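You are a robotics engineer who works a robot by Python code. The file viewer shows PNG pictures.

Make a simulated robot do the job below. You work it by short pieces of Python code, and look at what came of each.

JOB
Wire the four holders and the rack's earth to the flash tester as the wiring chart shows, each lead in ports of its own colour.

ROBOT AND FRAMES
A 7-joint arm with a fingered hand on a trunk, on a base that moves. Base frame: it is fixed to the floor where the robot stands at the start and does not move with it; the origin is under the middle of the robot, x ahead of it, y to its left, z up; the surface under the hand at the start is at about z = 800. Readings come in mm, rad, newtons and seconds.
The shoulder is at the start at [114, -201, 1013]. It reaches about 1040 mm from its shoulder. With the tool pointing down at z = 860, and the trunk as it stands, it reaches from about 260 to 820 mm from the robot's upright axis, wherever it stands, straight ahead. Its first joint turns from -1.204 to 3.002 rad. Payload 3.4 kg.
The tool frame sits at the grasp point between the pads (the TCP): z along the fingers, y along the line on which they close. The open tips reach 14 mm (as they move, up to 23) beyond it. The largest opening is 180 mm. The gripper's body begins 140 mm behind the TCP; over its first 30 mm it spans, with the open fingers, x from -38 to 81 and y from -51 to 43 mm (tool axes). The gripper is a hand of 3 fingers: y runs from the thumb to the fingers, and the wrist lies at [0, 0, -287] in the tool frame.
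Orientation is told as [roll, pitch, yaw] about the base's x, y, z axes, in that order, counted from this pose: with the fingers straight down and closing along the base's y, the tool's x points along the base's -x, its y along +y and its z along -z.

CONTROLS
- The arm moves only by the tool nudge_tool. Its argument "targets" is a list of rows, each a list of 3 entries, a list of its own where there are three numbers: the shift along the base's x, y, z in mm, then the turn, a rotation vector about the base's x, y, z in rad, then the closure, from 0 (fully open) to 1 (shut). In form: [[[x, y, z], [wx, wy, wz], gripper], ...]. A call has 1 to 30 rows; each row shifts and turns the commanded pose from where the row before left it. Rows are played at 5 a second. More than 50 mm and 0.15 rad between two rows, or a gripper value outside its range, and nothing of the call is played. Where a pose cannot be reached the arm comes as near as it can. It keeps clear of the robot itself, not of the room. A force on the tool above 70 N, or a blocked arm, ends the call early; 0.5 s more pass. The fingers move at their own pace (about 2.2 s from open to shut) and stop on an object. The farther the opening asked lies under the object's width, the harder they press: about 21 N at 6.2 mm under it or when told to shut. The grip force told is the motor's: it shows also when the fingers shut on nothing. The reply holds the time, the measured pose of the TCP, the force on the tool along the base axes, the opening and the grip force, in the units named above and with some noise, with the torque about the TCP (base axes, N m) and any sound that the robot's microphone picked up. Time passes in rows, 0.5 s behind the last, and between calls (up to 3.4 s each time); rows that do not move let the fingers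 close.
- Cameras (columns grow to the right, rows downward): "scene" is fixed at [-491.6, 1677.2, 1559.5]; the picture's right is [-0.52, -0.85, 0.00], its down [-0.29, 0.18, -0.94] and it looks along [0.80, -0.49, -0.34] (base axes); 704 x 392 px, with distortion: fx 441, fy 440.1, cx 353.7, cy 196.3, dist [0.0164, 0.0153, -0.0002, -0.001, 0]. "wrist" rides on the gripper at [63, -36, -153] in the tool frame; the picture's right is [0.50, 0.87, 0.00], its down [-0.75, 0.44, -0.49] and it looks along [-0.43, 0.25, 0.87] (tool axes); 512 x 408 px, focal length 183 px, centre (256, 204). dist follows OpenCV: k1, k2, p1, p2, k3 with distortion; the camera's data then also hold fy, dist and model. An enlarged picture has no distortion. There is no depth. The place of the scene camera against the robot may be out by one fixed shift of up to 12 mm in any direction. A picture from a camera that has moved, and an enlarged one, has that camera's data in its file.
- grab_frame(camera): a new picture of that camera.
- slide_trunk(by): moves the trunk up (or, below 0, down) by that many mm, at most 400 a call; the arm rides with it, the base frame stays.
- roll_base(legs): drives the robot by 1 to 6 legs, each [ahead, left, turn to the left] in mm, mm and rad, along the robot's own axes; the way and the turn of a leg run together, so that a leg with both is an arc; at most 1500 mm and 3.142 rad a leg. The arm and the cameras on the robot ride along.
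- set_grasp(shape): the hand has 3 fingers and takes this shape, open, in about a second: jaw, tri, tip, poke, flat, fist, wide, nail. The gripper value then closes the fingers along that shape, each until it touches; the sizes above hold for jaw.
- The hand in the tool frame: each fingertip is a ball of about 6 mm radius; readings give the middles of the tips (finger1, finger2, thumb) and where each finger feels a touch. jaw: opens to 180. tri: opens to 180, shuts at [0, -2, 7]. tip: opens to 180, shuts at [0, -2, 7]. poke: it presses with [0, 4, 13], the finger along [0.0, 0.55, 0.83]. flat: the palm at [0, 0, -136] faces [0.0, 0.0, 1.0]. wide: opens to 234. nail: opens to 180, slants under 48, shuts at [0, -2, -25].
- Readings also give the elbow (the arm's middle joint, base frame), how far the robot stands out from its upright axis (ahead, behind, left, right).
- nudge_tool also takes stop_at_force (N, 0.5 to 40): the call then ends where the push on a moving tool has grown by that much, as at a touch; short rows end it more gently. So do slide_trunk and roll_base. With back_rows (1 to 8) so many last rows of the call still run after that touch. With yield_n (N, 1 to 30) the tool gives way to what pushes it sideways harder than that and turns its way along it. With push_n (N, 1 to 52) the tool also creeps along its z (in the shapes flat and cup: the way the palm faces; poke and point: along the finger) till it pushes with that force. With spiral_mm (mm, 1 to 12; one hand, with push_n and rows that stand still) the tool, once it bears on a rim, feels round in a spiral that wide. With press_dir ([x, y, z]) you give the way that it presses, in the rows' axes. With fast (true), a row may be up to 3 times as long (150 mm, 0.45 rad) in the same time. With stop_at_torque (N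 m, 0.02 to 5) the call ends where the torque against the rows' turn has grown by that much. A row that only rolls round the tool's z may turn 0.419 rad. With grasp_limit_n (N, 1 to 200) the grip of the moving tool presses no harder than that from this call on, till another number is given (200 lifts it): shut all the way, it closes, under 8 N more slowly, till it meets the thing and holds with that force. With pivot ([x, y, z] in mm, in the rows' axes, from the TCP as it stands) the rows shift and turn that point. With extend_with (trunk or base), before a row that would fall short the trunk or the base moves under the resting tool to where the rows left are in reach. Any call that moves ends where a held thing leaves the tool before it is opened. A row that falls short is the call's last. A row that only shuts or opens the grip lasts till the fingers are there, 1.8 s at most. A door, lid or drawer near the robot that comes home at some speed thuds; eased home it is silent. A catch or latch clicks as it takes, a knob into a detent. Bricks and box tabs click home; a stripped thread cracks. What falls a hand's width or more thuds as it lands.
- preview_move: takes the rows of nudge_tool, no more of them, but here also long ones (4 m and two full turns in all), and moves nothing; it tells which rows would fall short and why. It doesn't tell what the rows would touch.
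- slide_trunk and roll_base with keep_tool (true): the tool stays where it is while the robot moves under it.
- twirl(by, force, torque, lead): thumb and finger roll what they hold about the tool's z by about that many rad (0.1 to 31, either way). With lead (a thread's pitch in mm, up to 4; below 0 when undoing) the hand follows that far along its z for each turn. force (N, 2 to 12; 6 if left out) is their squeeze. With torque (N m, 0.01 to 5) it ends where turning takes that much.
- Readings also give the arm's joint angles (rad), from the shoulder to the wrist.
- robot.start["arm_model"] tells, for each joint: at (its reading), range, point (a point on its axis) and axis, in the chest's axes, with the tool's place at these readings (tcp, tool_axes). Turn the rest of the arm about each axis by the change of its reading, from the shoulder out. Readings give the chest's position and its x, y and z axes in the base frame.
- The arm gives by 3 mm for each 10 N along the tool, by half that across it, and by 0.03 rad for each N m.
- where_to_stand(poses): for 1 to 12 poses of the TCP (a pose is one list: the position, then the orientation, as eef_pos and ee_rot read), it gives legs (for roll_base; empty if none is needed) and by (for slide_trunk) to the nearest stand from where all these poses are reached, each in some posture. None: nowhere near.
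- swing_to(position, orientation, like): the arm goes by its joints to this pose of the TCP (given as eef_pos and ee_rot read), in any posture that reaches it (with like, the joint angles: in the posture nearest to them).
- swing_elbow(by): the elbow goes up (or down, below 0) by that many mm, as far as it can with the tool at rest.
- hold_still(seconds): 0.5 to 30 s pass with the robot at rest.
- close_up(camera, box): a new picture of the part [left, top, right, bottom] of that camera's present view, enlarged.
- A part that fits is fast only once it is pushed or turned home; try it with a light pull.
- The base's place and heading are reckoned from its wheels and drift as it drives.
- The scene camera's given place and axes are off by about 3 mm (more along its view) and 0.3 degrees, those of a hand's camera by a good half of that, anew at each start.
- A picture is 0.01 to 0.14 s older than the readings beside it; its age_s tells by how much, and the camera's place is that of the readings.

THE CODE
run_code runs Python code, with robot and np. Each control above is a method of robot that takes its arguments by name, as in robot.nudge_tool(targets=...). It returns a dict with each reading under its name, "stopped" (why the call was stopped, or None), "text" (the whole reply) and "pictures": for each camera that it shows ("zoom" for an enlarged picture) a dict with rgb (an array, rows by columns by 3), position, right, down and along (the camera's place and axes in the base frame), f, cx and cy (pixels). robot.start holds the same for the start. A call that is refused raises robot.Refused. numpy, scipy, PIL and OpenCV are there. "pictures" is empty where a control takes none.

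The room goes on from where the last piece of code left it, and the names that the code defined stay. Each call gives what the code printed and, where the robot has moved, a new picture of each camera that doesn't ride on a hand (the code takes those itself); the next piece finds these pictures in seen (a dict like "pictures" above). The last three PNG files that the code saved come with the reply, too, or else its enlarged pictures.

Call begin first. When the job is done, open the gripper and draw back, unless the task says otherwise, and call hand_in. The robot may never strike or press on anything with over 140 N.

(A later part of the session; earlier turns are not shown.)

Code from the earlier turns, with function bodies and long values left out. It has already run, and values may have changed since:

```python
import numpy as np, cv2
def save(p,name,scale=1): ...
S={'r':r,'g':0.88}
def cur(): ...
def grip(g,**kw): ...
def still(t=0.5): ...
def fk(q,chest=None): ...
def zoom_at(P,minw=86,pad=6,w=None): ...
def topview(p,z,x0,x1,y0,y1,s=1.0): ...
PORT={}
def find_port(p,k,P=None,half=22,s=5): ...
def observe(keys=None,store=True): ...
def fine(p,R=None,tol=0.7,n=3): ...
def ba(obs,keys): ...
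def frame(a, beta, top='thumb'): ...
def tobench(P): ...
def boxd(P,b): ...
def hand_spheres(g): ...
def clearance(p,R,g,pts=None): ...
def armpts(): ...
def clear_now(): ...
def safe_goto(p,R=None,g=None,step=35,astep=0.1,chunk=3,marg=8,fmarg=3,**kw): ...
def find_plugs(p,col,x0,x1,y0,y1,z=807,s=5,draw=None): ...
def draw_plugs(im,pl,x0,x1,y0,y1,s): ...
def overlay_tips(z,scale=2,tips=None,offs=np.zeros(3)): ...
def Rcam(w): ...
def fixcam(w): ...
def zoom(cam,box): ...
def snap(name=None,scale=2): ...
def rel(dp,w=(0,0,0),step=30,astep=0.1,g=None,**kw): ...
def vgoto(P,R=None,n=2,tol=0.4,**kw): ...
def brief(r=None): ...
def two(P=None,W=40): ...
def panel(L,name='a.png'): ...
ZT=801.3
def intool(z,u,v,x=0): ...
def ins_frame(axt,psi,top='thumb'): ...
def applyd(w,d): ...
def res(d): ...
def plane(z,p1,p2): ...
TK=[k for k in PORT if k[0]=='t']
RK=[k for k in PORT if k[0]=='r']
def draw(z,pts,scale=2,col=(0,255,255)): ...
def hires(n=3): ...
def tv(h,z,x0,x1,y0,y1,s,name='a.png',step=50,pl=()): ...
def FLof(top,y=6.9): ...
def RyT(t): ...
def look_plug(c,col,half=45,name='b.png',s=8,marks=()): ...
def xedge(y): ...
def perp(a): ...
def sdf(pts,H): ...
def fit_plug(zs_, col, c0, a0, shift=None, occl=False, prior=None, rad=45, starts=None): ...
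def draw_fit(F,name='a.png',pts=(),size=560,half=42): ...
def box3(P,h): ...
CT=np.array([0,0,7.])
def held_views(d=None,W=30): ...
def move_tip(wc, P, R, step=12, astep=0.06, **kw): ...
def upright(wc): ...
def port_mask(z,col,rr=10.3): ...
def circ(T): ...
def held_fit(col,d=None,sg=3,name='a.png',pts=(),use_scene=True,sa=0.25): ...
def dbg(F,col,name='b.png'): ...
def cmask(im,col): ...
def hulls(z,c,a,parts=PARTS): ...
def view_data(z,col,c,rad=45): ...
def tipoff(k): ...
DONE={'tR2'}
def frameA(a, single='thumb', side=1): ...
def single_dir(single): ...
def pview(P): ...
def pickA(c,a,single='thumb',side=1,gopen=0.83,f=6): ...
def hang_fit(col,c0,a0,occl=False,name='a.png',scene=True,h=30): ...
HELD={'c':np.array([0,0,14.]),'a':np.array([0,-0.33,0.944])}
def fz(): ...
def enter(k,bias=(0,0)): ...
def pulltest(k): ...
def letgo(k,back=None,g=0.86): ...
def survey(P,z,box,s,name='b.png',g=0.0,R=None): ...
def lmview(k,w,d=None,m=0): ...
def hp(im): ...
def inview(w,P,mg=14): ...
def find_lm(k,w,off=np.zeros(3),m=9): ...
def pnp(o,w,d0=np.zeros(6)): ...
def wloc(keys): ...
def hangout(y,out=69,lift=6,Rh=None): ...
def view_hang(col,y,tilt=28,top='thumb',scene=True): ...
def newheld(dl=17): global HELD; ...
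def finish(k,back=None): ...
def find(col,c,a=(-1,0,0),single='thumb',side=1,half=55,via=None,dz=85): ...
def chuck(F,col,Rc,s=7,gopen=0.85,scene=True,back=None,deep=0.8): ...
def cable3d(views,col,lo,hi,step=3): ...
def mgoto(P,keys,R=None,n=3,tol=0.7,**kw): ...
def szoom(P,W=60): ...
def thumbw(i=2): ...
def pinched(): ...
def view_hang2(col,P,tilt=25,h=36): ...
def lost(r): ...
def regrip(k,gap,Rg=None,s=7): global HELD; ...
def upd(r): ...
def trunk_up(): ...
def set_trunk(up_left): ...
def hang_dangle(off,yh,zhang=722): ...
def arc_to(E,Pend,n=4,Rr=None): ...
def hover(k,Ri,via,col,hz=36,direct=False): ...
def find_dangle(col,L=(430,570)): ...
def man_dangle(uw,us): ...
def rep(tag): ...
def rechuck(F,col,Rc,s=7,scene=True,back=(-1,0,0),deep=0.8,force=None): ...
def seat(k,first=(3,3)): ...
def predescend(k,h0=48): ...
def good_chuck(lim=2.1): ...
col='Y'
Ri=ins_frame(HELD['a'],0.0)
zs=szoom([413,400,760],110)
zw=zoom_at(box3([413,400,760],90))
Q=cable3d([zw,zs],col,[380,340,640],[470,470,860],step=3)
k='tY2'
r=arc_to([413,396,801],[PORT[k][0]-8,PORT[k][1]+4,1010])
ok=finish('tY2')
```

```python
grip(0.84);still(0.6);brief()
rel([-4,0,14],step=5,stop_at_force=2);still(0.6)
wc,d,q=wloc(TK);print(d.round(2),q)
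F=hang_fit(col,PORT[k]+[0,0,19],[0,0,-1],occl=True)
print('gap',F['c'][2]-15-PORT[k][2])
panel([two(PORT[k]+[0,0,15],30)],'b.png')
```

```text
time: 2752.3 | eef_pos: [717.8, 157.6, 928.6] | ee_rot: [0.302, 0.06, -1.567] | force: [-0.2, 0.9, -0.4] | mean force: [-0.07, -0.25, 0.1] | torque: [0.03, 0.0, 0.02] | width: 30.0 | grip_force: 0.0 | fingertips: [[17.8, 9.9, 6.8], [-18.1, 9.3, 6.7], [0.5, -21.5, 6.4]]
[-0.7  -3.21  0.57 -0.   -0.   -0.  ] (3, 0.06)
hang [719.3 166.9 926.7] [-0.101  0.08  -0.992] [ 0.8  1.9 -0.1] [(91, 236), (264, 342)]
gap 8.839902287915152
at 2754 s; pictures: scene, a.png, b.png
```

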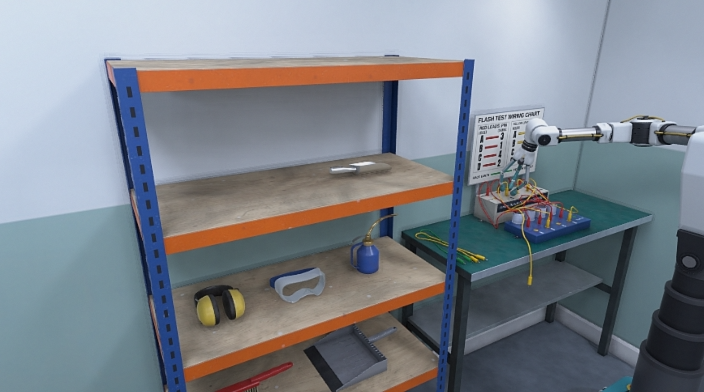

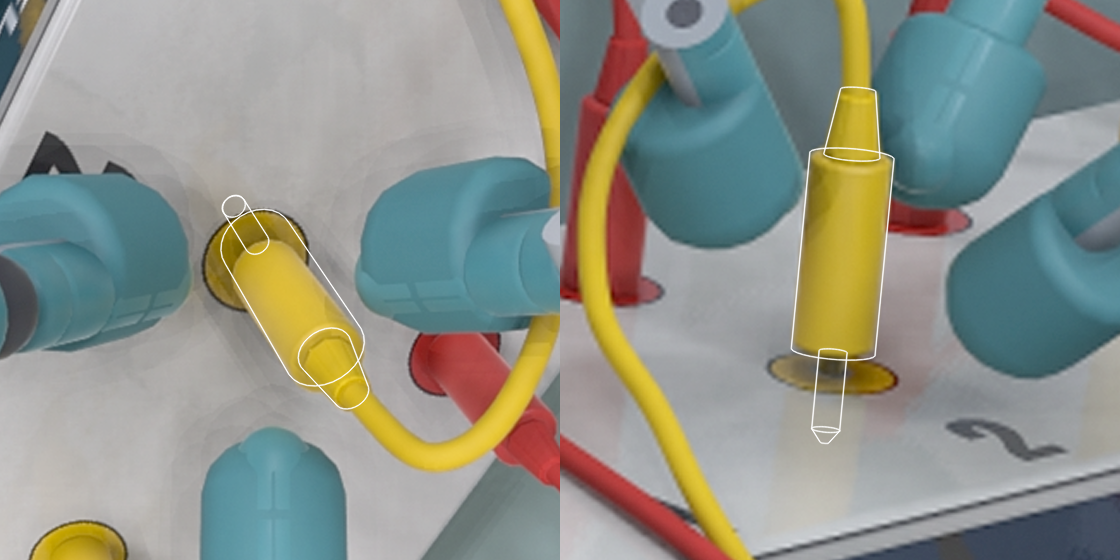

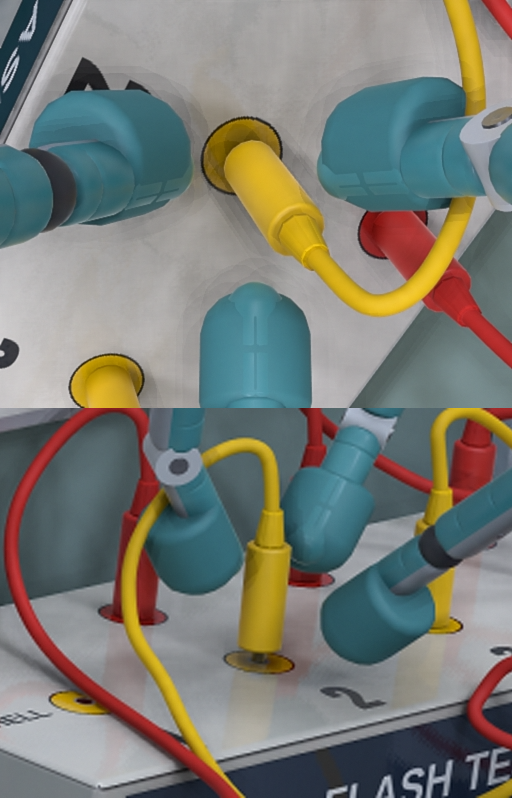

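```python
def regrip2(k,gap,s=7,lean=(0,0),f=10):
    global HELD
    newheld(15);Rg=ins_frame(HELD['a'],0.0);keys=TK if k[0]=='t' else RK
    Cp=PORT[k]+[lean[0],lean[1],gap+15+s];Pg=Cp-Rg@np.array([0,-0.6,7.])
    mgoto(Pg+[0,0,8],keys,Rg,n=2,step=4,stop_at_force=2)
    mgoto(Pg,keys,Rg,n=5,tol=0.5,step=4,stop_at_force=2)
    S['g']=1.0
    r=upd(robot.nudge_tool(targets=[[[0,0,0],[0,0,0],1.0]]*3,grasp_limit_n=6));rep('6')
    r=upd(robot.nudge_tool(targets=[[[0,0,0],[0,0,0],1.0]]*4,grasp_limit_n=f));rep('f');brief()
    wc,d,q=wloc(keys);HELD['a']=wc['R'].T@np.array([0,0,-1.]);HELD['tip']=wc['R'].T@(PORT[k]+[0,0,gap-14]-wc['tcp']);HELD['c']=HELD['tip']-29*HELD['a']
    return good_chuck()
g=regrip2(k,3,lean=(0.8,-0.6));panel([two(PORT[k]+[0,0,15],30)],'b.png')
import dis
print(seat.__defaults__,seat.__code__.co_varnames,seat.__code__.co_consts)
```

```text
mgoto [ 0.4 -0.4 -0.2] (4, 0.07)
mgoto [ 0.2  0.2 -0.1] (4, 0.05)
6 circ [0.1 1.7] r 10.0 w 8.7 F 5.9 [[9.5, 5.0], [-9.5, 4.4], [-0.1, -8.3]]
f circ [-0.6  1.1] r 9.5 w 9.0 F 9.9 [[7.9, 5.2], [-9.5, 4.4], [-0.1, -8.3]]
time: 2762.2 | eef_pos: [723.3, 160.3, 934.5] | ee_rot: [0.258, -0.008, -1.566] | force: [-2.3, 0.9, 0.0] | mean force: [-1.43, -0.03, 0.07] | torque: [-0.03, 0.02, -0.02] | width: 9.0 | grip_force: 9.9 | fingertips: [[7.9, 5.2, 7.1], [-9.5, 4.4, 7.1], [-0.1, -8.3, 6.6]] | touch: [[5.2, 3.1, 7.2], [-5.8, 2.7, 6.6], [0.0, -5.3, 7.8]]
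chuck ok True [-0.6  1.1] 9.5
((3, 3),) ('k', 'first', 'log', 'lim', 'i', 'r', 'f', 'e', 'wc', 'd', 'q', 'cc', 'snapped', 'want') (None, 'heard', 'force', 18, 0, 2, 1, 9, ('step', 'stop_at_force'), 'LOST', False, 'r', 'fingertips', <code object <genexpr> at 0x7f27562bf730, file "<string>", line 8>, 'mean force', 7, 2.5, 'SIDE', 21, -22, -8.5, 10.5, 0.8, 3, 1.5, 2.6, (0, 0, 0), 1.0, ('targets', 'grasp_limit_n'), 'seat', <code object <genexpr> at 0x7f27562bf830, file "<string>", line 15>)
at 2762 s; pictures: scene, b.png
```

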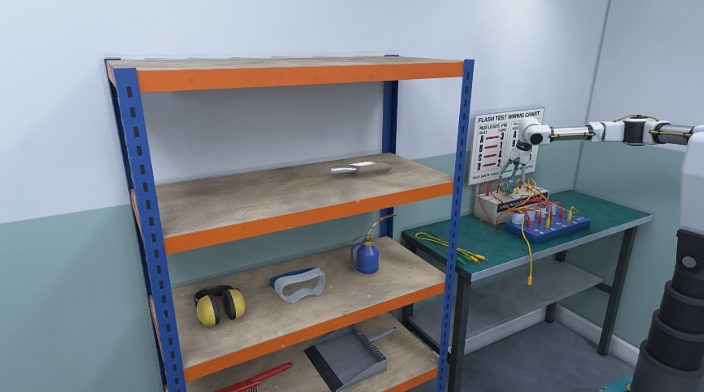

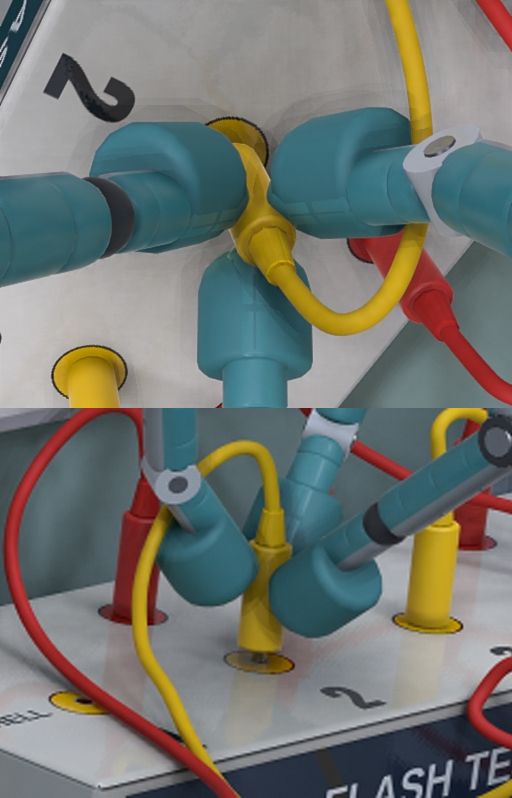

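```python
s_=seat(k,first=());print(s_)
if s_: ok=pulltest(k);print('holds',ok)
panel([two(PORT[k]+[0,0,15],30)],'b.png')
```

```text
SIDE
seat [(-11.4, 1.6, 1.1), (-11.9, 5.2, 1.4), (-12.1, 6.9, 1.7), 8.5, (-12.8, 9.8, 1.7), 10.5, (-13.4, 11.1, 2.0), (-14.0, 12.2, 2.3), (-15.0, 15.1, 2.7), (-15.9, 17.1, 3.6), (-16.8, 18.4, 3.6)] [ -0.7   0.4 -16.8]
time: 2773.9 | eef_pos: [721.9, 160.0, 929.8] | ee_rot: [0.268, -0.005, -1.565] | force: [-7.3, -0.3, 18.4] | mean force: [-7.39, 0.26, 18.45] | torque: [-0.01, 0.0, 0.04] | width: 11.4 | grip_force: 10.6 | fingertips: [[8.2, 5.7, 6.9], [-9.8, 5.2, 6.4], [-0.4, -5.6, 4.4]] | touch: [[5.2, 4.4, 6.8], [-6.1, 4.5, 6.2], [-0.4, -3.1, 5.4]]
False
at 2774 s; pictures: scene, b.png
```

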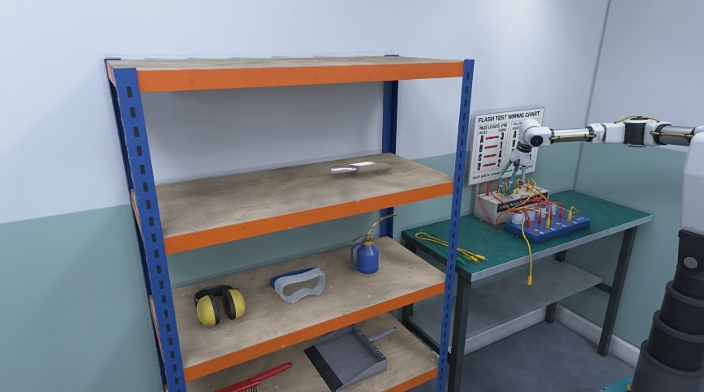

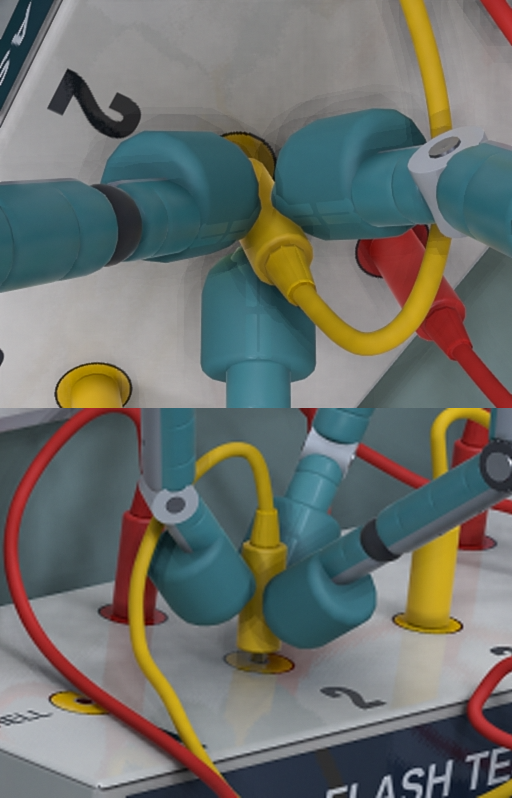

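```python
for i in range(6):
    r=rel([-0.8,0.15,0],step=1);t1=r['text'];still(0.5)
    print(i,S['r']['mean force'],circ(S['r']['fingertips']).round(1),S['r']['eef_pos'],'snap' in t1 or 'snap' in S['r']['text'])
    if 'snap' in t1 or 'snap' in S['r']['text'] or S['r']['mean force'][0]>0: break
panel([two(PORT[k]+[0,0,15],30)],'b.png')
```

```text
0 [-6.04, 0.48, 18.12] [-0.7  3.5] [721.7, 159.9, 929.7] False
1 [-5.02, -0.05, 17.76] [-0.7  3.5] [720.4, 161.3, 928.0] False
2 [-4.77, 0.0, 17.1] [-0.7  2.7] [720.1, 161.4, 927.7] False
NOTE: heard: snap
3 [-2.21, 0.28, 11.57] [-0.7  2.8] [719.2, 160.8, 924.1] True
at 2777 s; pictures: scene, b.png
```

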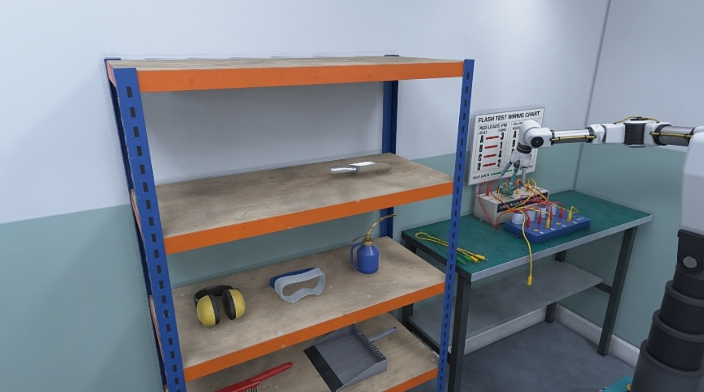

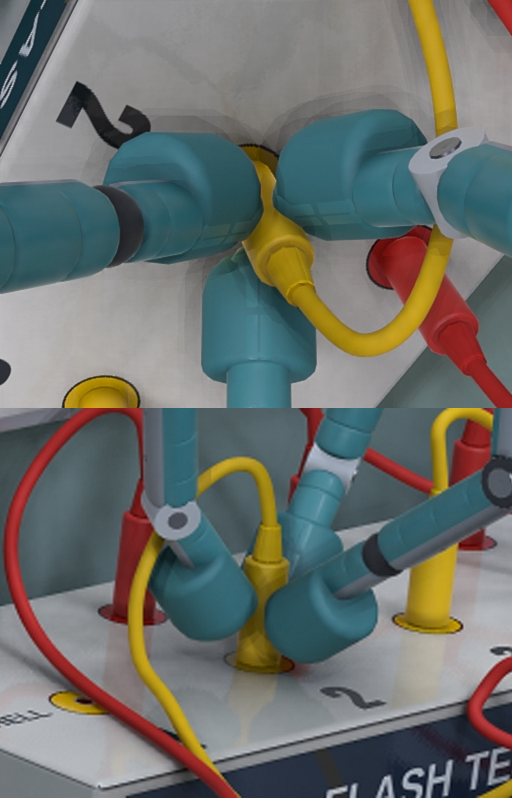

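```python
ok=pulltest(k);print('holds',ok)
if ok:
    letgo(k,back=np.array([-1.,-0.1,0]));save(szoom([630,220,880],150),'b.png',1.5)
```

```text
STOP: stopped in row 1: the held thing left the tool; the commanded pose is 
STOP: stopped in row 1: the held thing left the tool; the commanded pose is 
pull [7.2, 4.7, 2.7, 1.1, 0.3, 0.2, -2.2, -2.2, -1.2, 0.3, -1.4, 0.1, -0.7, -2.2, -0.6, -0.1] [-2.7  0.3  0.6]
holds False
at 2796 s; pictures: scene, 7830_zoom.png, 7831_zoom.png, 7832_zoom.png
```

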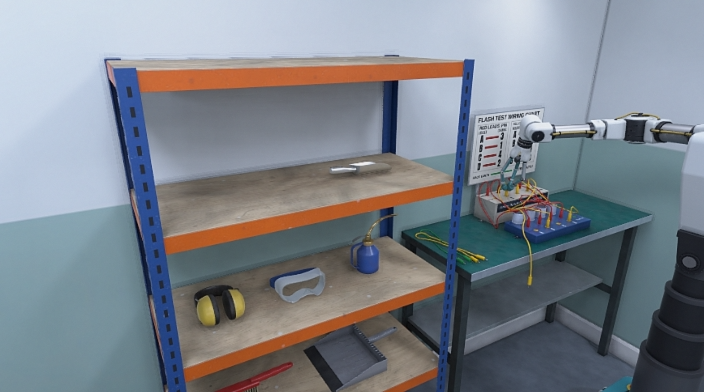

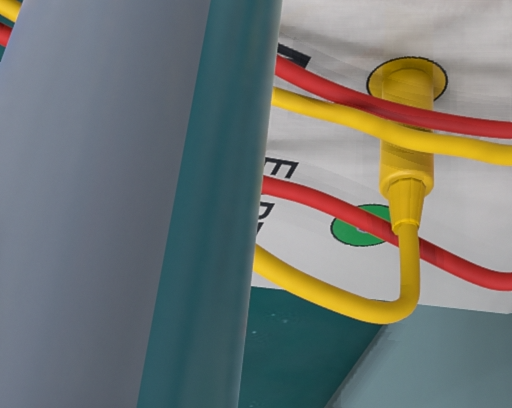

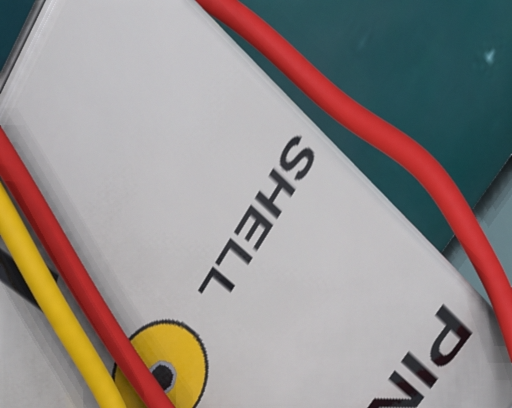

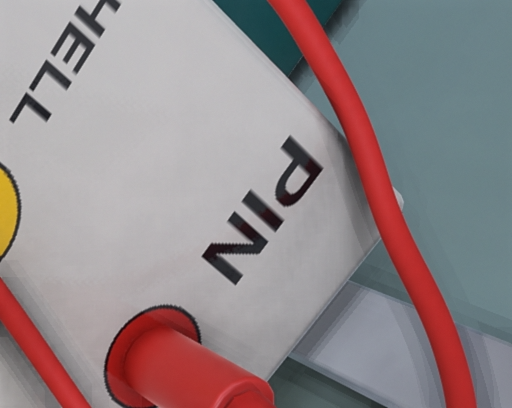

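```python
brief();panel([two(PORT[k]+[0,0,15],36)],'b.png');save(szoom([700,170,920],60),'a.png',1.5)
```

```text
time: 2795.9 | eef_pos: [720.4, 160.6, 946.4] | ee_rot: [0.262, -0.008, -1.565] | force: [-3.6, 0.1, -0.2] | mean force: [-3.33, -0.41, 0.58] | torque: [-0.04, 0.03, 0.0] | width: 0.0 | grip_force: 10.4 | fingertips: [[7.1, 0.6, 8.1], [-7.9, -1.8, 8.2], [-0.1, -3.0, 5.5]]
at 2796 s; pictures: b.png, a.png
```

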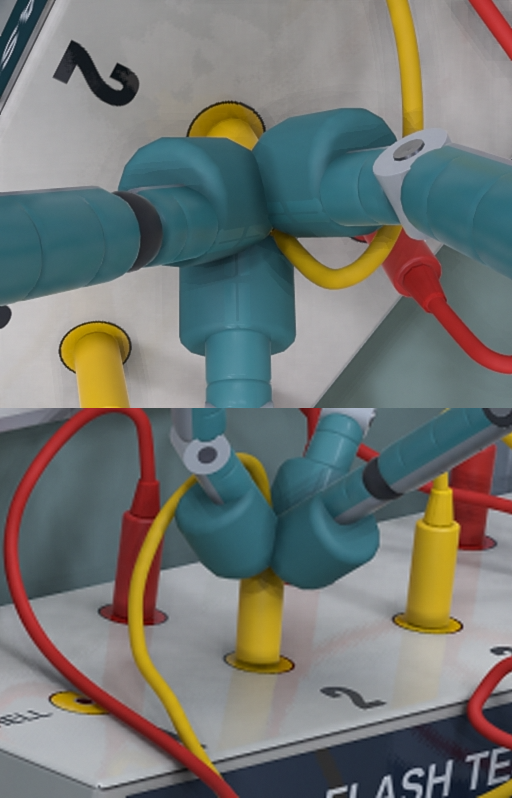

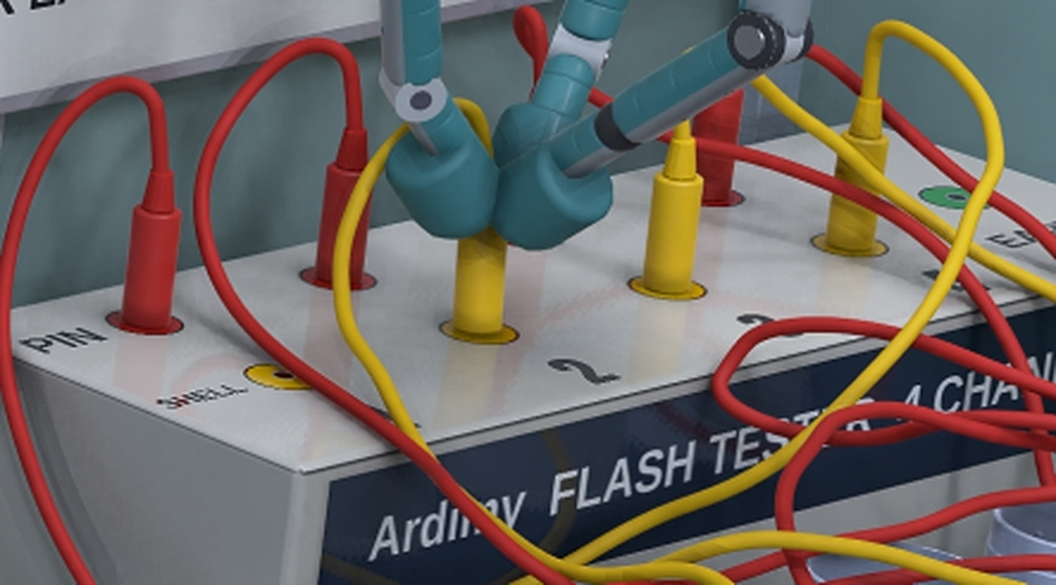

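```python
letgo(k,back=np.array([-1.,-0.1,0]));save(szoom([600,260,860],170),'b.png',1.5);brief()
```

```text
time: 2804.0 | eef_pos: [668.7, 155.5, 1030.1] | ee_rot: [0.26, -0.007, -1.565] | force: [0.0, 0.0, -1.2] | mean force: [0.17, 0.12, -0.3] | torque: [0.0, 0.0, 0.01] | width: 25.2 | grip_force: 0.0 | fingertips: [[16.1, 10.5, 7.2], [-15.5, 9.7, 7.2], [0.2, -18.7, 6.3]]
at 2804 s; pictures: scene, a.png, b.png
```

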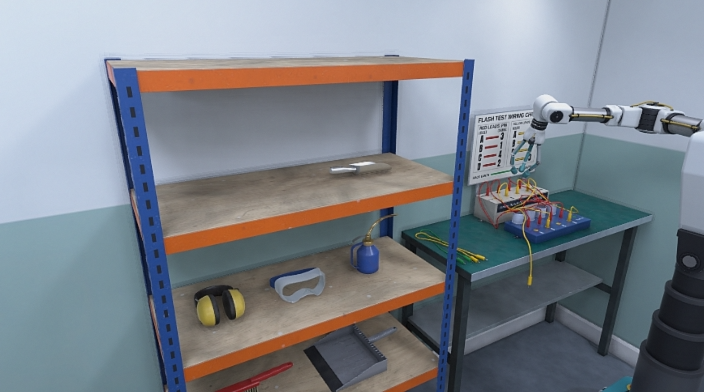

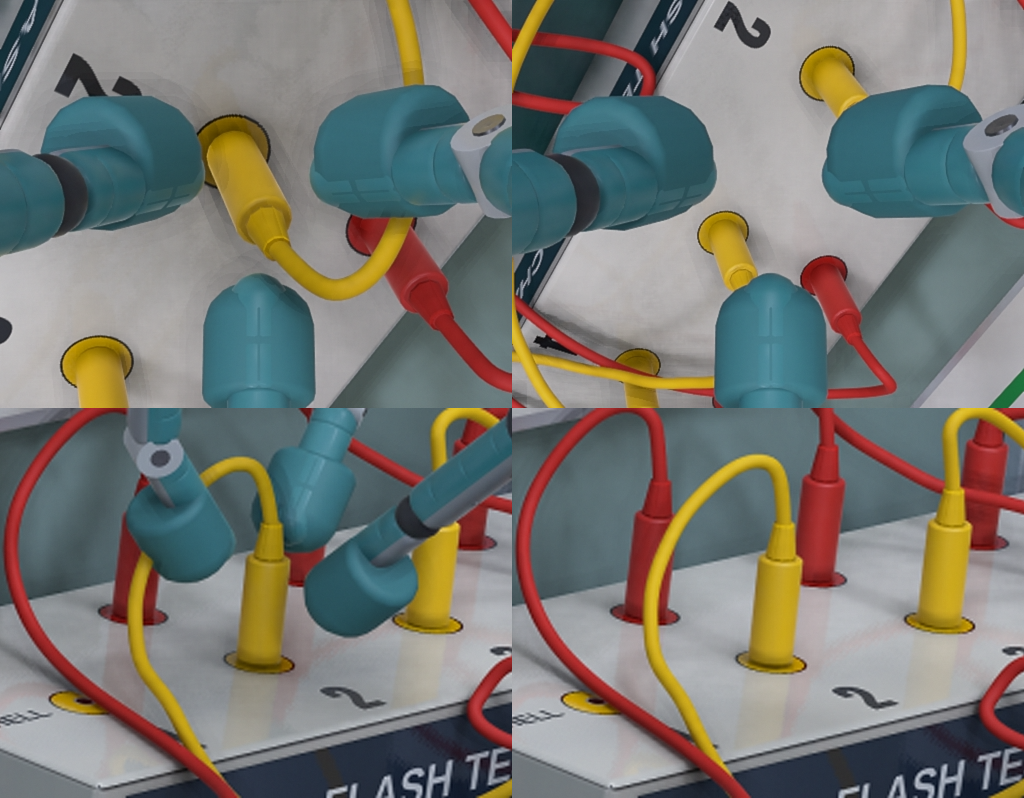

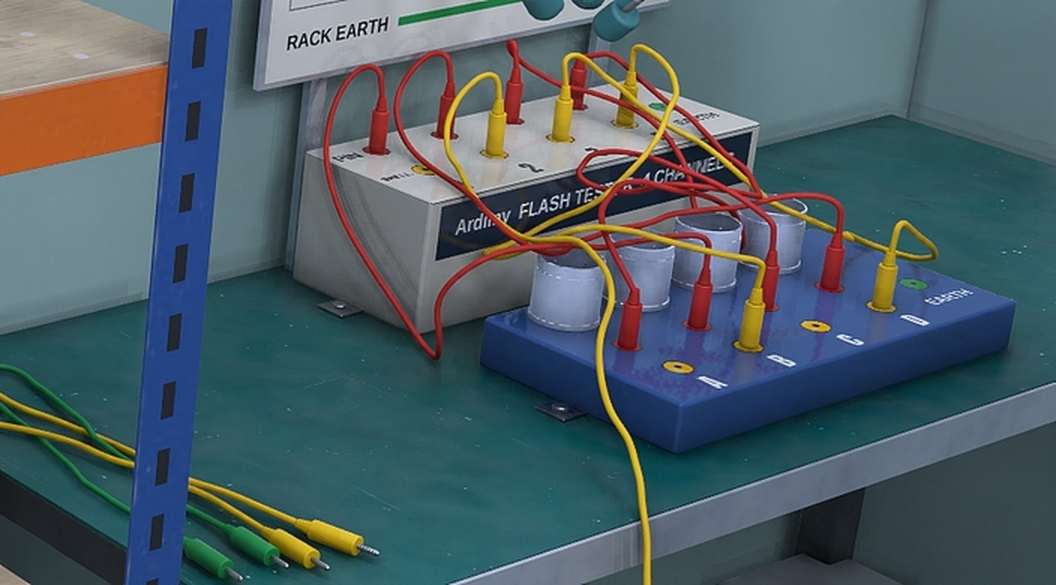

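```python
Rc=frame([-1,0,0],np.radians(-17),'thumb')
for P in [(520,300,1050),(400,380,950),(335,385,850)]:
    r=safe_goto(P,Rc,g=0.6)
    if r is None: break
zs=szoom([405,385,740],100);zw=zoom_at(box3([405,385,740],70))
Q=cable3d([zw,zs],col,[370,320,640],[440,450,810],step=3)
for z0 in range(660,820,20):
    q=Q[abs(Q[:,2]-z0)<10]
    if len(q): print(z0,np.median(q,0).round(0),len(q))
save(zs,'b.png',1.2)
```

```text
680 [402. 377. 688.] 2
700 [391. 386. 703.] 129
720 [388. 389. 721.] 168
740 [385. 392. 739.] 90
760 [391. 388. 760.] 56
780 [400. 383. 780.] 44
800 [406. 378. 802.] 44
at 2809 s; pictures: scene, b.png
```

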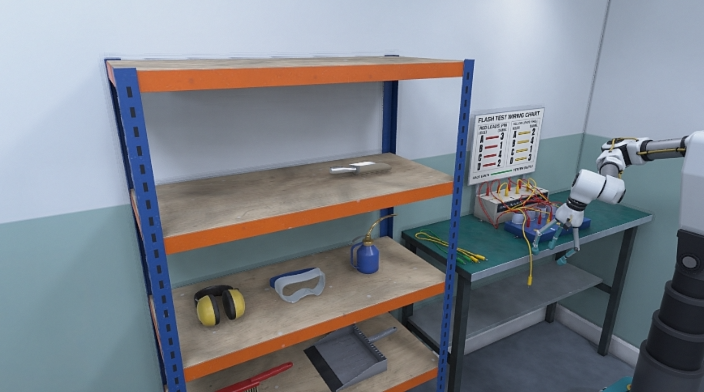

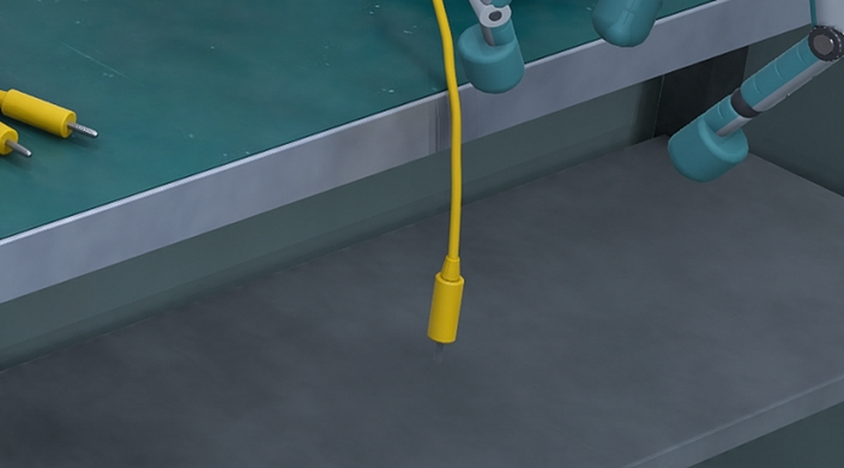

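```python
F=view_hang2(col,[390,387,712])
```

```text
{'finger': (44.0, 'table'), 'palm': (138.9, 'table'), 'wrist': (234.8, 'table'), 'camera': (180.9, 'table'), 'forearm': (230.9, 'rack'), 'upperarm': (237.9, 'rack')} [1.227, 0.099, -2.073, 2.096, 0.609, -1.585, 2.197]
hang [391.  388.8 710. ] [-0.008 -0.005 -1.   ] [ 2.5 -2.4 -0.1] [(178, 253), (362, 471)]
at 2812 s; pictures: scene, a.png
```

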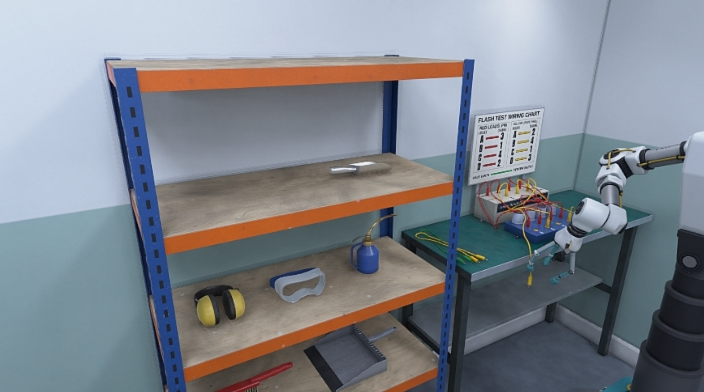

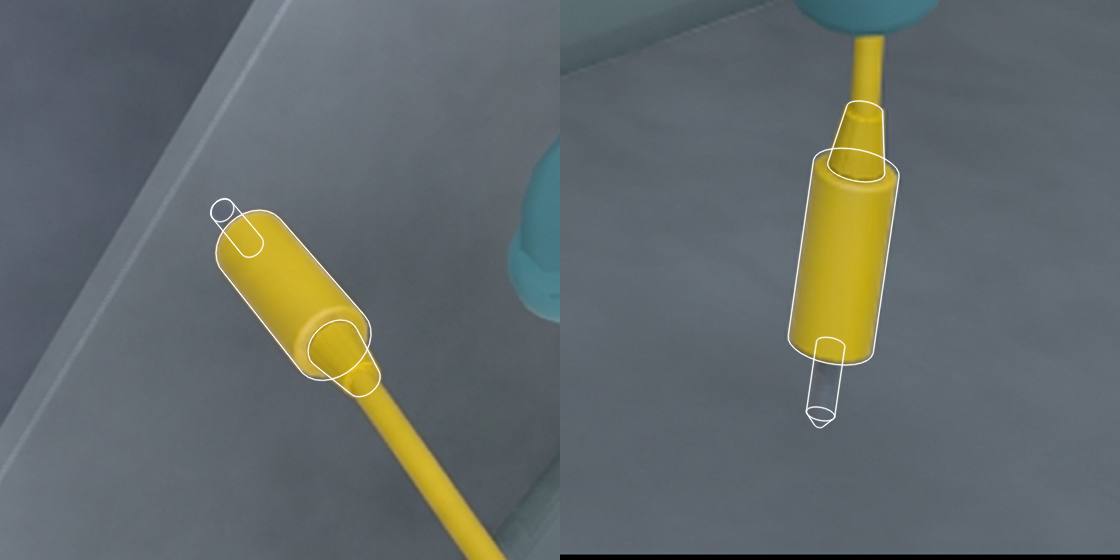

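```python
for t in (-32,-36,-40):
    Rc=frame([-1,0,0],np.radians(t),'thumb');cl=clearance(F['c']-F['a']*6-Rc@CT,Rc,0.82);print(t,cl)
    if cl['finger'][0]>4: break
F=chuck(F,col,Rc,s=6,deep=0.8,gopen=0.82)
```

```text
-32 {'finger': (11.0, 'table'), 'palm': (78.2, 'table'), 'wrist': (171.5, 'table'), 'camera': (125.4, 'table')}
plan {'finger': (11.0, 'table'), 'palm': (78.2, 'table'), 'wrist': (171.5, 'table'), 'camera': (125.4, 'table')}
hang [391.1 388.8 709.5] [-0.004 -0.009 -1.   ] [ 2.4 -2.9 -0.1] [(252, 328), (92, 174)]
hang [392.5 387.6 709.1] [-0.012 -0.001 -1.   ] [ 3.1 -2.2 -0.2] [(234, 335), (349, 448)]
at [-0.2 -0.6  0.3]
 6N circ [0.1 2.2] r 10.2 w 8.8 F 6.4 [[9.8, 5.4], [-9.7, 5.4], [0.0, -8.0]]
 7N circ [0.1 2.2] r 10.2 w 8.9 F 6.8 [[9.8, 5.4], [-9.7, 5.4], [0.0, -8.0]]
chuck ok False [0.1 2.2] 10.2
hang [390.8 387.3 705.1] [-0.076  0.064 -0.995] [ 2.1 -3.5 -0.2] [(206, 342), (368, 461)]
at [-0.1  0.1  0.3]
 6N circ [-0.7 -0.2] r 10.4 w 8.9 F 6.0 [[8.7, 4.3], [-9.7, 4.9], [0.1, -10.6]]
 7N circ [-0.   0.5] r 10.6 w 9.3 F 6.7 [[9.6, 5.1], [-9.7, 4.9], [0.1, -10.1]]
chuck ok True [-0.   0.5] 10.6
at 2830 s; pictures: scene, c.png
```

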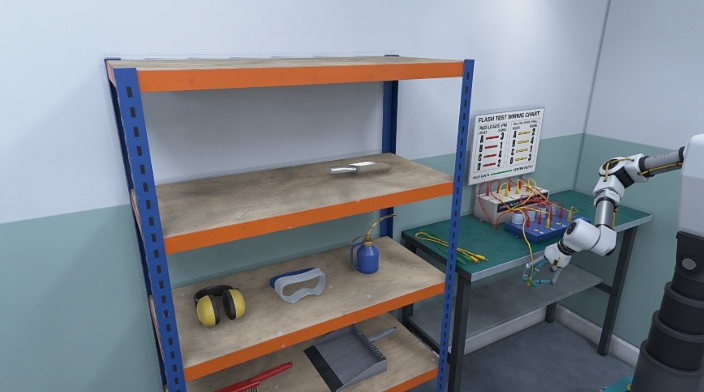

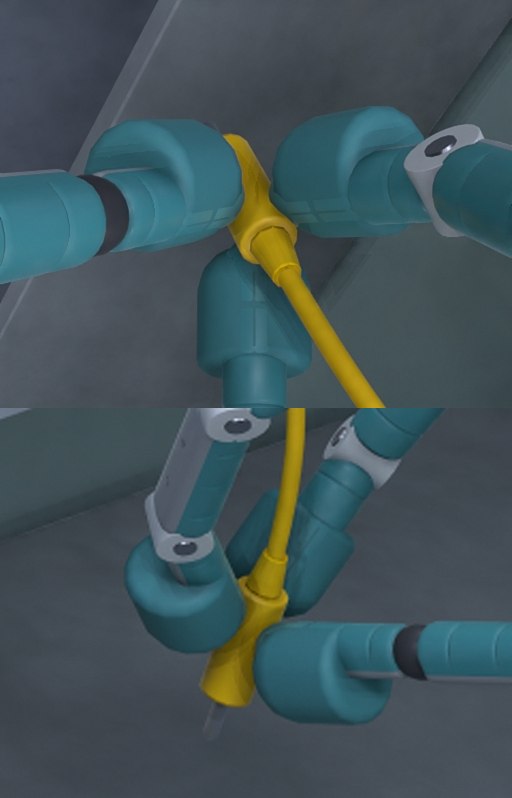

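```python
seat_old=seat
def seat2(k,first=(3,3)):
    log=[];lim=S['r']['grip_force'];snapped=False
    def heard(r): return 'snap' in r['text']
    for i in range(30):
        dz=first[i] if i<len(first) else 1.0
        f0=S['r'].get('mean force',[0,0,0])
        side=np.array(f0[:2]) if i>0 else np.zeros(2)
        sh=np.clip(0.25*side,-0.8,0.8) if np.linalg.norm(side)>1.6 else np.zeros(2)
        if np.linalg.norm(side)>4 or f0[2]>17: dz=0.0
        if dz==0 and not sh.any(): dz=0.5
        r=rel([sh[0],sh[1],-dz],step=1.2,stop_at_force=9);snapped|=heard(r)
        still(0.5);snapped|=heard(S['r'])
        f=S['r']['mean force'];cc=circ(S['r']['fingertips'])
        log.append((round(f[2],1),round(f[0],1),round(f[1],1),round(cc[1],1)))
        if S['r']['width']<3: print('LOST',log);return False
        if snapped: break
        if f[2]>22 or np.hypot(*f[:2])>9 or cc[1]>5.5: print('LIMIT');break
        if f[2]>6 and lim<10.4:
            e,wc,d,q=tipoff(k)
            if e[2]<-8.5:
                lim=min(10.5,lim+1.6);r=upd(robot.nudge_tool(targets=[[[0,0,0],[0,0,0],1.0]]*3,grasp_limit_n=lim));snapped|=heard(r);log.append(lim)
                if snapped: break
    e,wc,d,q=tipoff(k);print('seat',log,e.round(1),snapped);brief();return snapped
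seat=seat2
k='rYA';newheld(15);Ri=ins_frame(HELD['a'],0.0)
rel([-14,0,2]);rel([-12,0,45]);rep('off')
r=safe_goto([355,385,880],Ri,step=15);rep('up')
F=hover(k,Ri,[[420,330,990]],col,hz=38)
```

```text
off circ [0.1 0. ] r 10.7 w 9.3 F 6.9 [[9.6, 5.1], [-8.9, 5.9], [-0.1, -10.7]]
up circ [-0.5  0.1] r 10.3 w 10.2 F 6.9 [[8.1, 5.7], [-8.9, 5.9], [0.0, -10.2]]
time: 2841.6 | eef_pos: [497.6, 232.9, 917.8] | ee_rot: [0.263, 0.008, -1.569] | force: [0.7, -0.2, 1.2] | mean force: [0.06, 0.03, -0.4] | torque: [-0.02, 0.01, -0.02] | width: 8.1 | grip_force: 6.8 | fingertips: [[8.1, 5.7, 6.9], [-9.1, 5.5, 8.1], [0.1, -10.3, 7.0]] | touch: [[4.7, 3.8, 7.1], [-5.3, 4.4, 7.3], [0.1, -5.7, 8.2]]
{'finger': (69.6, 'holders'), 'palm': (172.9, 'holders'), 'wrist': (271.5, 'holders'), 'camera': (203.4, 'rack'), 'forearm': (267.1, 'rwall'), 'upperarm': (274.1, 'rwall')}
[-1.164e+00 -2.863e+00  2.500e-02 -1.000e-03 -0.000e+00  1.000e-03] (4, 0.18)
held c [ 0.78 -1.88 13.52] a [ 0.069 -0.323  0.944] tip [  2.77 -11.25  40.9 ] circ [-0.4 -0. ] world a [-0.066  0.077 -0.995] sh [ 0.31 -0.63 -0.16] [(207, 522), (195, 431)]
tip-port [-3.4  1.  36.7]
at 2842 s; pictures: scene, a.png, b.png
```

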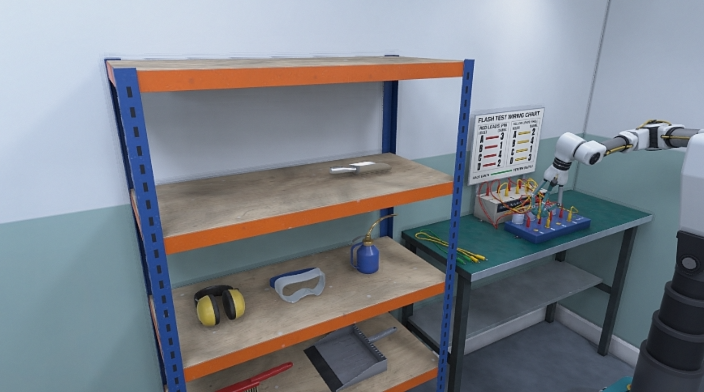

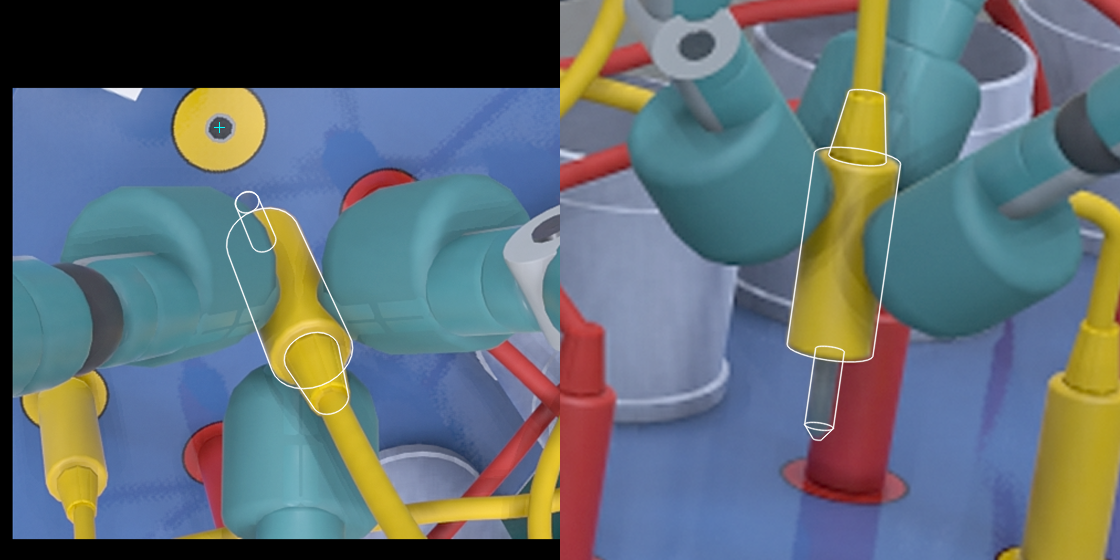

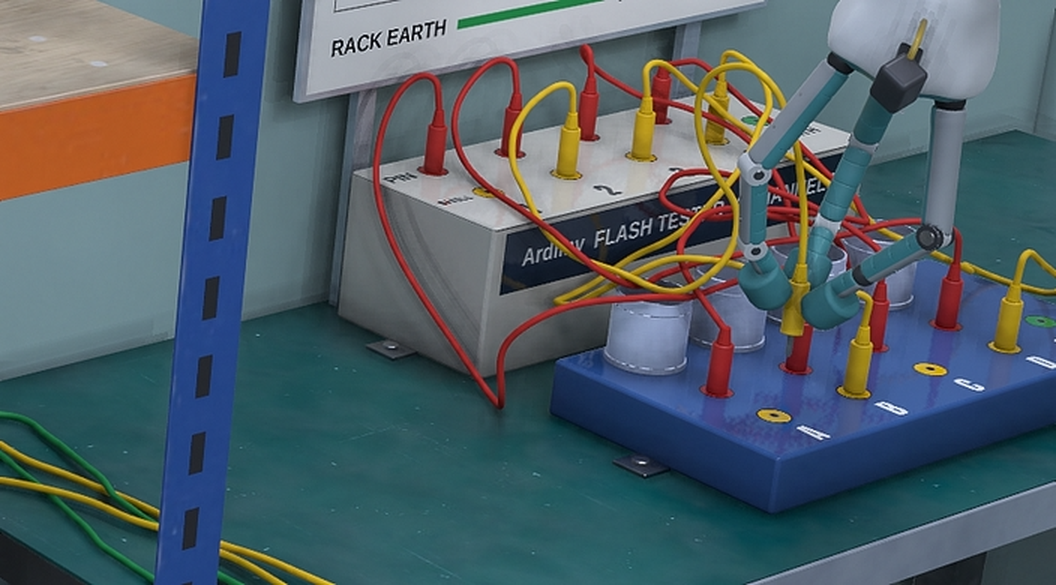

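```python
ok=finish(k);print(ok,DONE)
```

```text
hover [-0.04 -0.43  2.84] (3, 0.28) tilt 5.8
STOP: stopped in row 10: the force on the tool changed by as much as was ask
enter [-0.27 -0.77 -6.14] (4, 0.37) f 0.65
NOTE: heard: snap
seat [(2.5, -0.0, 0.1, np.float64(0.0)), (4.5, -0.3, 0.4, np.float64(0.0)), (6.1, -0.0, 0.5, np.float64(1.0)), 9.0, (6.4, -0.5, 0.5, np.float64(1.0)), 10.5, (7.8, -0.7, 0.6, np.float64(0.8)), (8.2, -0.9, 0.6, np.float64(0.8)), (9.7, -1.3, 0.2, np.float64(0.8)), (10.3, -0.5, 0.4, np.float64(0.8)), (11.8, -0.9, -0.2, np.float64(0.8)), (10.2, -1.3, 0.2, np.float64(0.8)), (8.8, -0.7, 0.3, np.float64(0.1))] [  1.   -1.  -17.3] True
time: 2862.8 | eef_pos: [500.5, 233.0, 864.4] | ee_rot: [0.329, -0.073, -1.582] | force: [-0.1, 0.9, 8.4] | mean force: [-0.72, 0.27, 8.8] | torque: [0.05, 0.02, -0.01] | width: 12.2 | grip_force: 10.4 | fingertips: [[7.5, 5.5, 6.8], [-9.2, 5.5, 6.4], [-0.3, -9.9, 6.6]] | touch: [[5.9, 2.7, 6.1], [-6.1, 3.0, 6.3], [0.2, -5.4, 6.7]]
pull [5.4, 3.6, 1.6, -0.9, -3.9] [  0.7  -1.2 -15.4]
holds True
True {'tR1', 'rRC', 'rRD', 'rYB', 'rRB', 'tR3', 'rYD', 'tY3', 'tR2', 'rRA', 'rYA', 'tY2', 'tY4', 'tR4'}
at 2877 s; pictures: scene, a.png, b.png
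```

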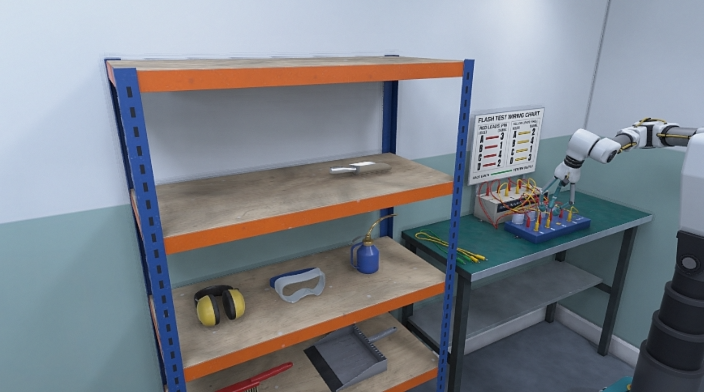

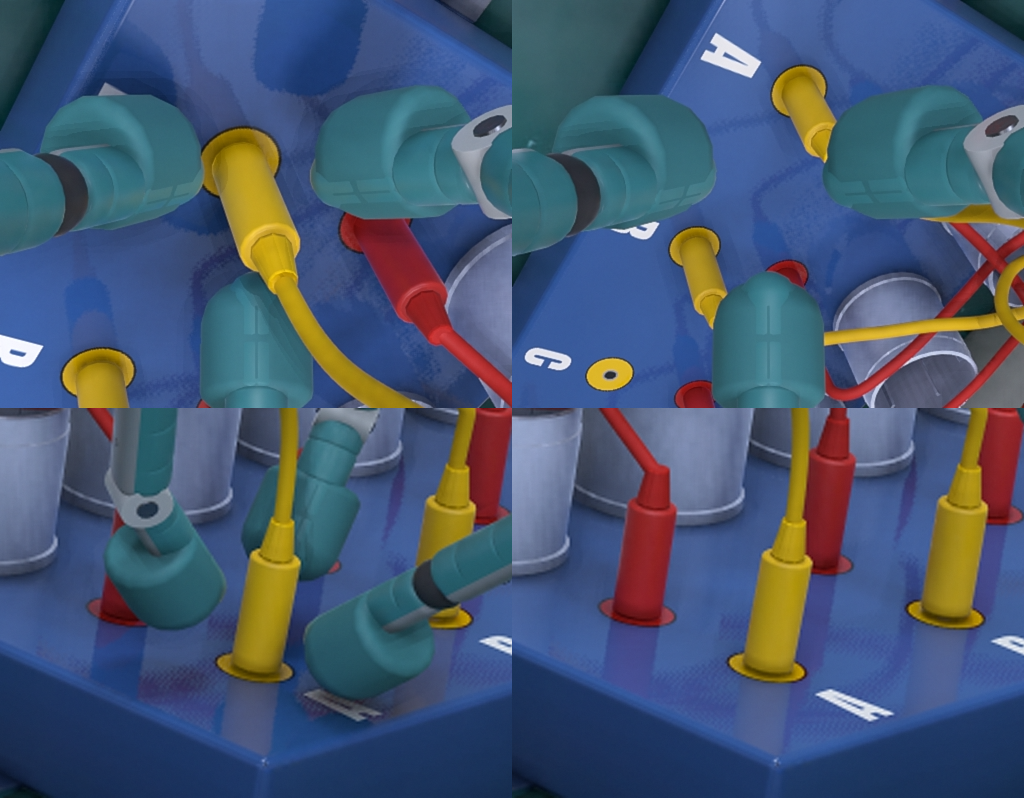

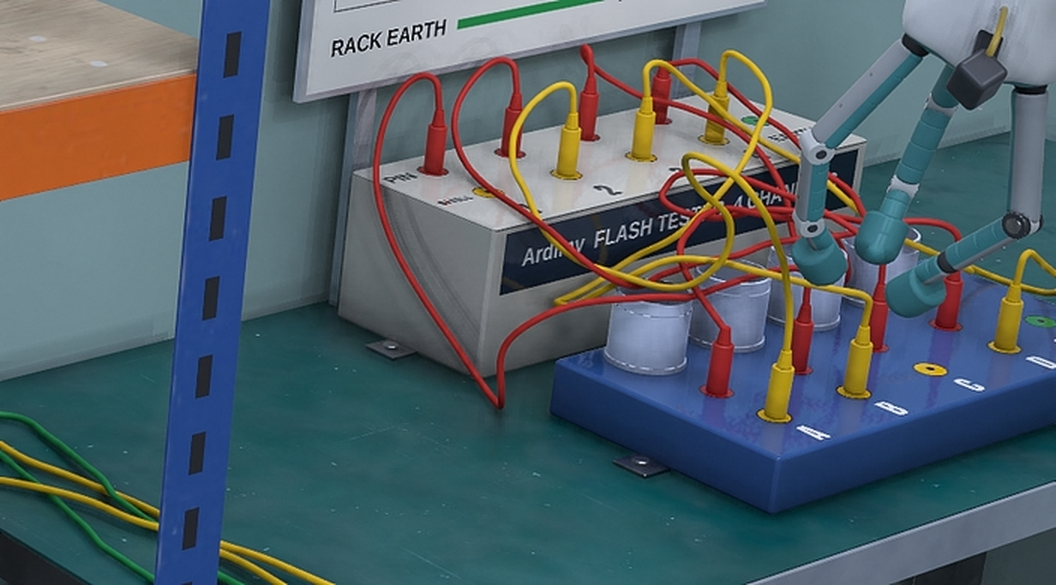

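```python
r=safe_goto([420,250,1000],None,g=0.3)
r=safe_goto([440,420,1000],frame([-1,0,0],np.radians(-10),'thumb'),g=0.0)
h=survey([520,480,960],ZT+3,(430,860,480,680),2.6)
print(clear_now(),S['r']['joint angles'])
```

```text
{'finger': (111.9, 'shelf'), 'palm': (152.1, 'shelf'), 'wrist': (132.8, 'shelf'), 'camera': (111.3, 'shelf'), 'forearm': (141.9, 'shelf'), 'upperarm': (331.7, 'holders')} [1.494, -0.086, -1.555, 1.478, 1.29, -1.583, 1.55]
at 2882 s; pictures: scene, b.png
```

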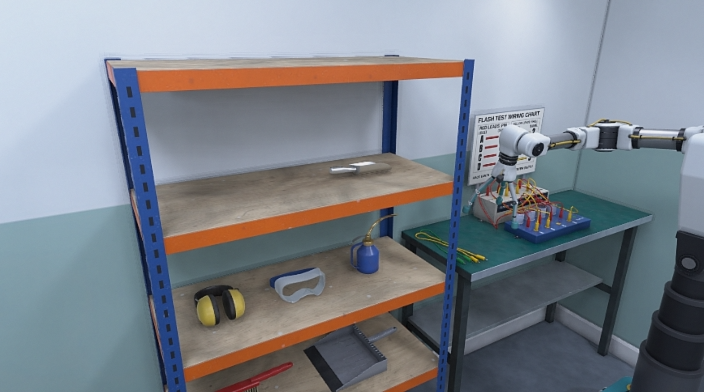

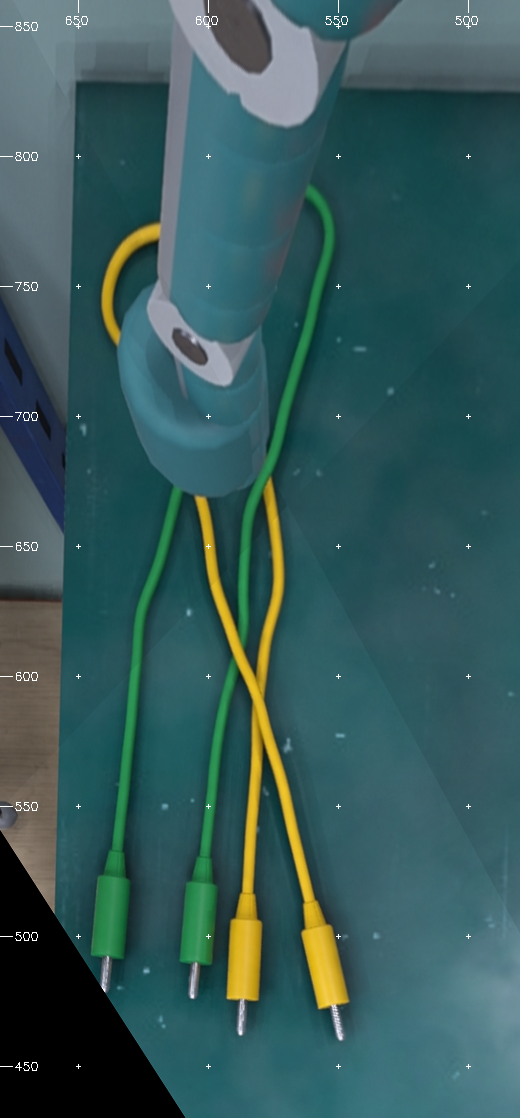

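```python
h=survey([590,470,930],ZT+3,(560,830,520,670),4.4,g=0.9)
print(clear_now(),S['r']['joint angles'])
save(szoom([700,595,805],60),'a.png',1.5)
```

```text
{'finger': (121.6, 'table'), 'palm': (159.2, 'shelf'), 'wrist': (139.7, 'shelf'), 'camera': (118.0, 'shelf'), 'forearm': (148.3, 'shelf'), 'upperarm': (328.7, 'rack')} [1.477, -0.145, -1.581, 1.192, 1.288, -1.496, 1.349]
at 2884 s; pictures: scene, b.png, a.png
```

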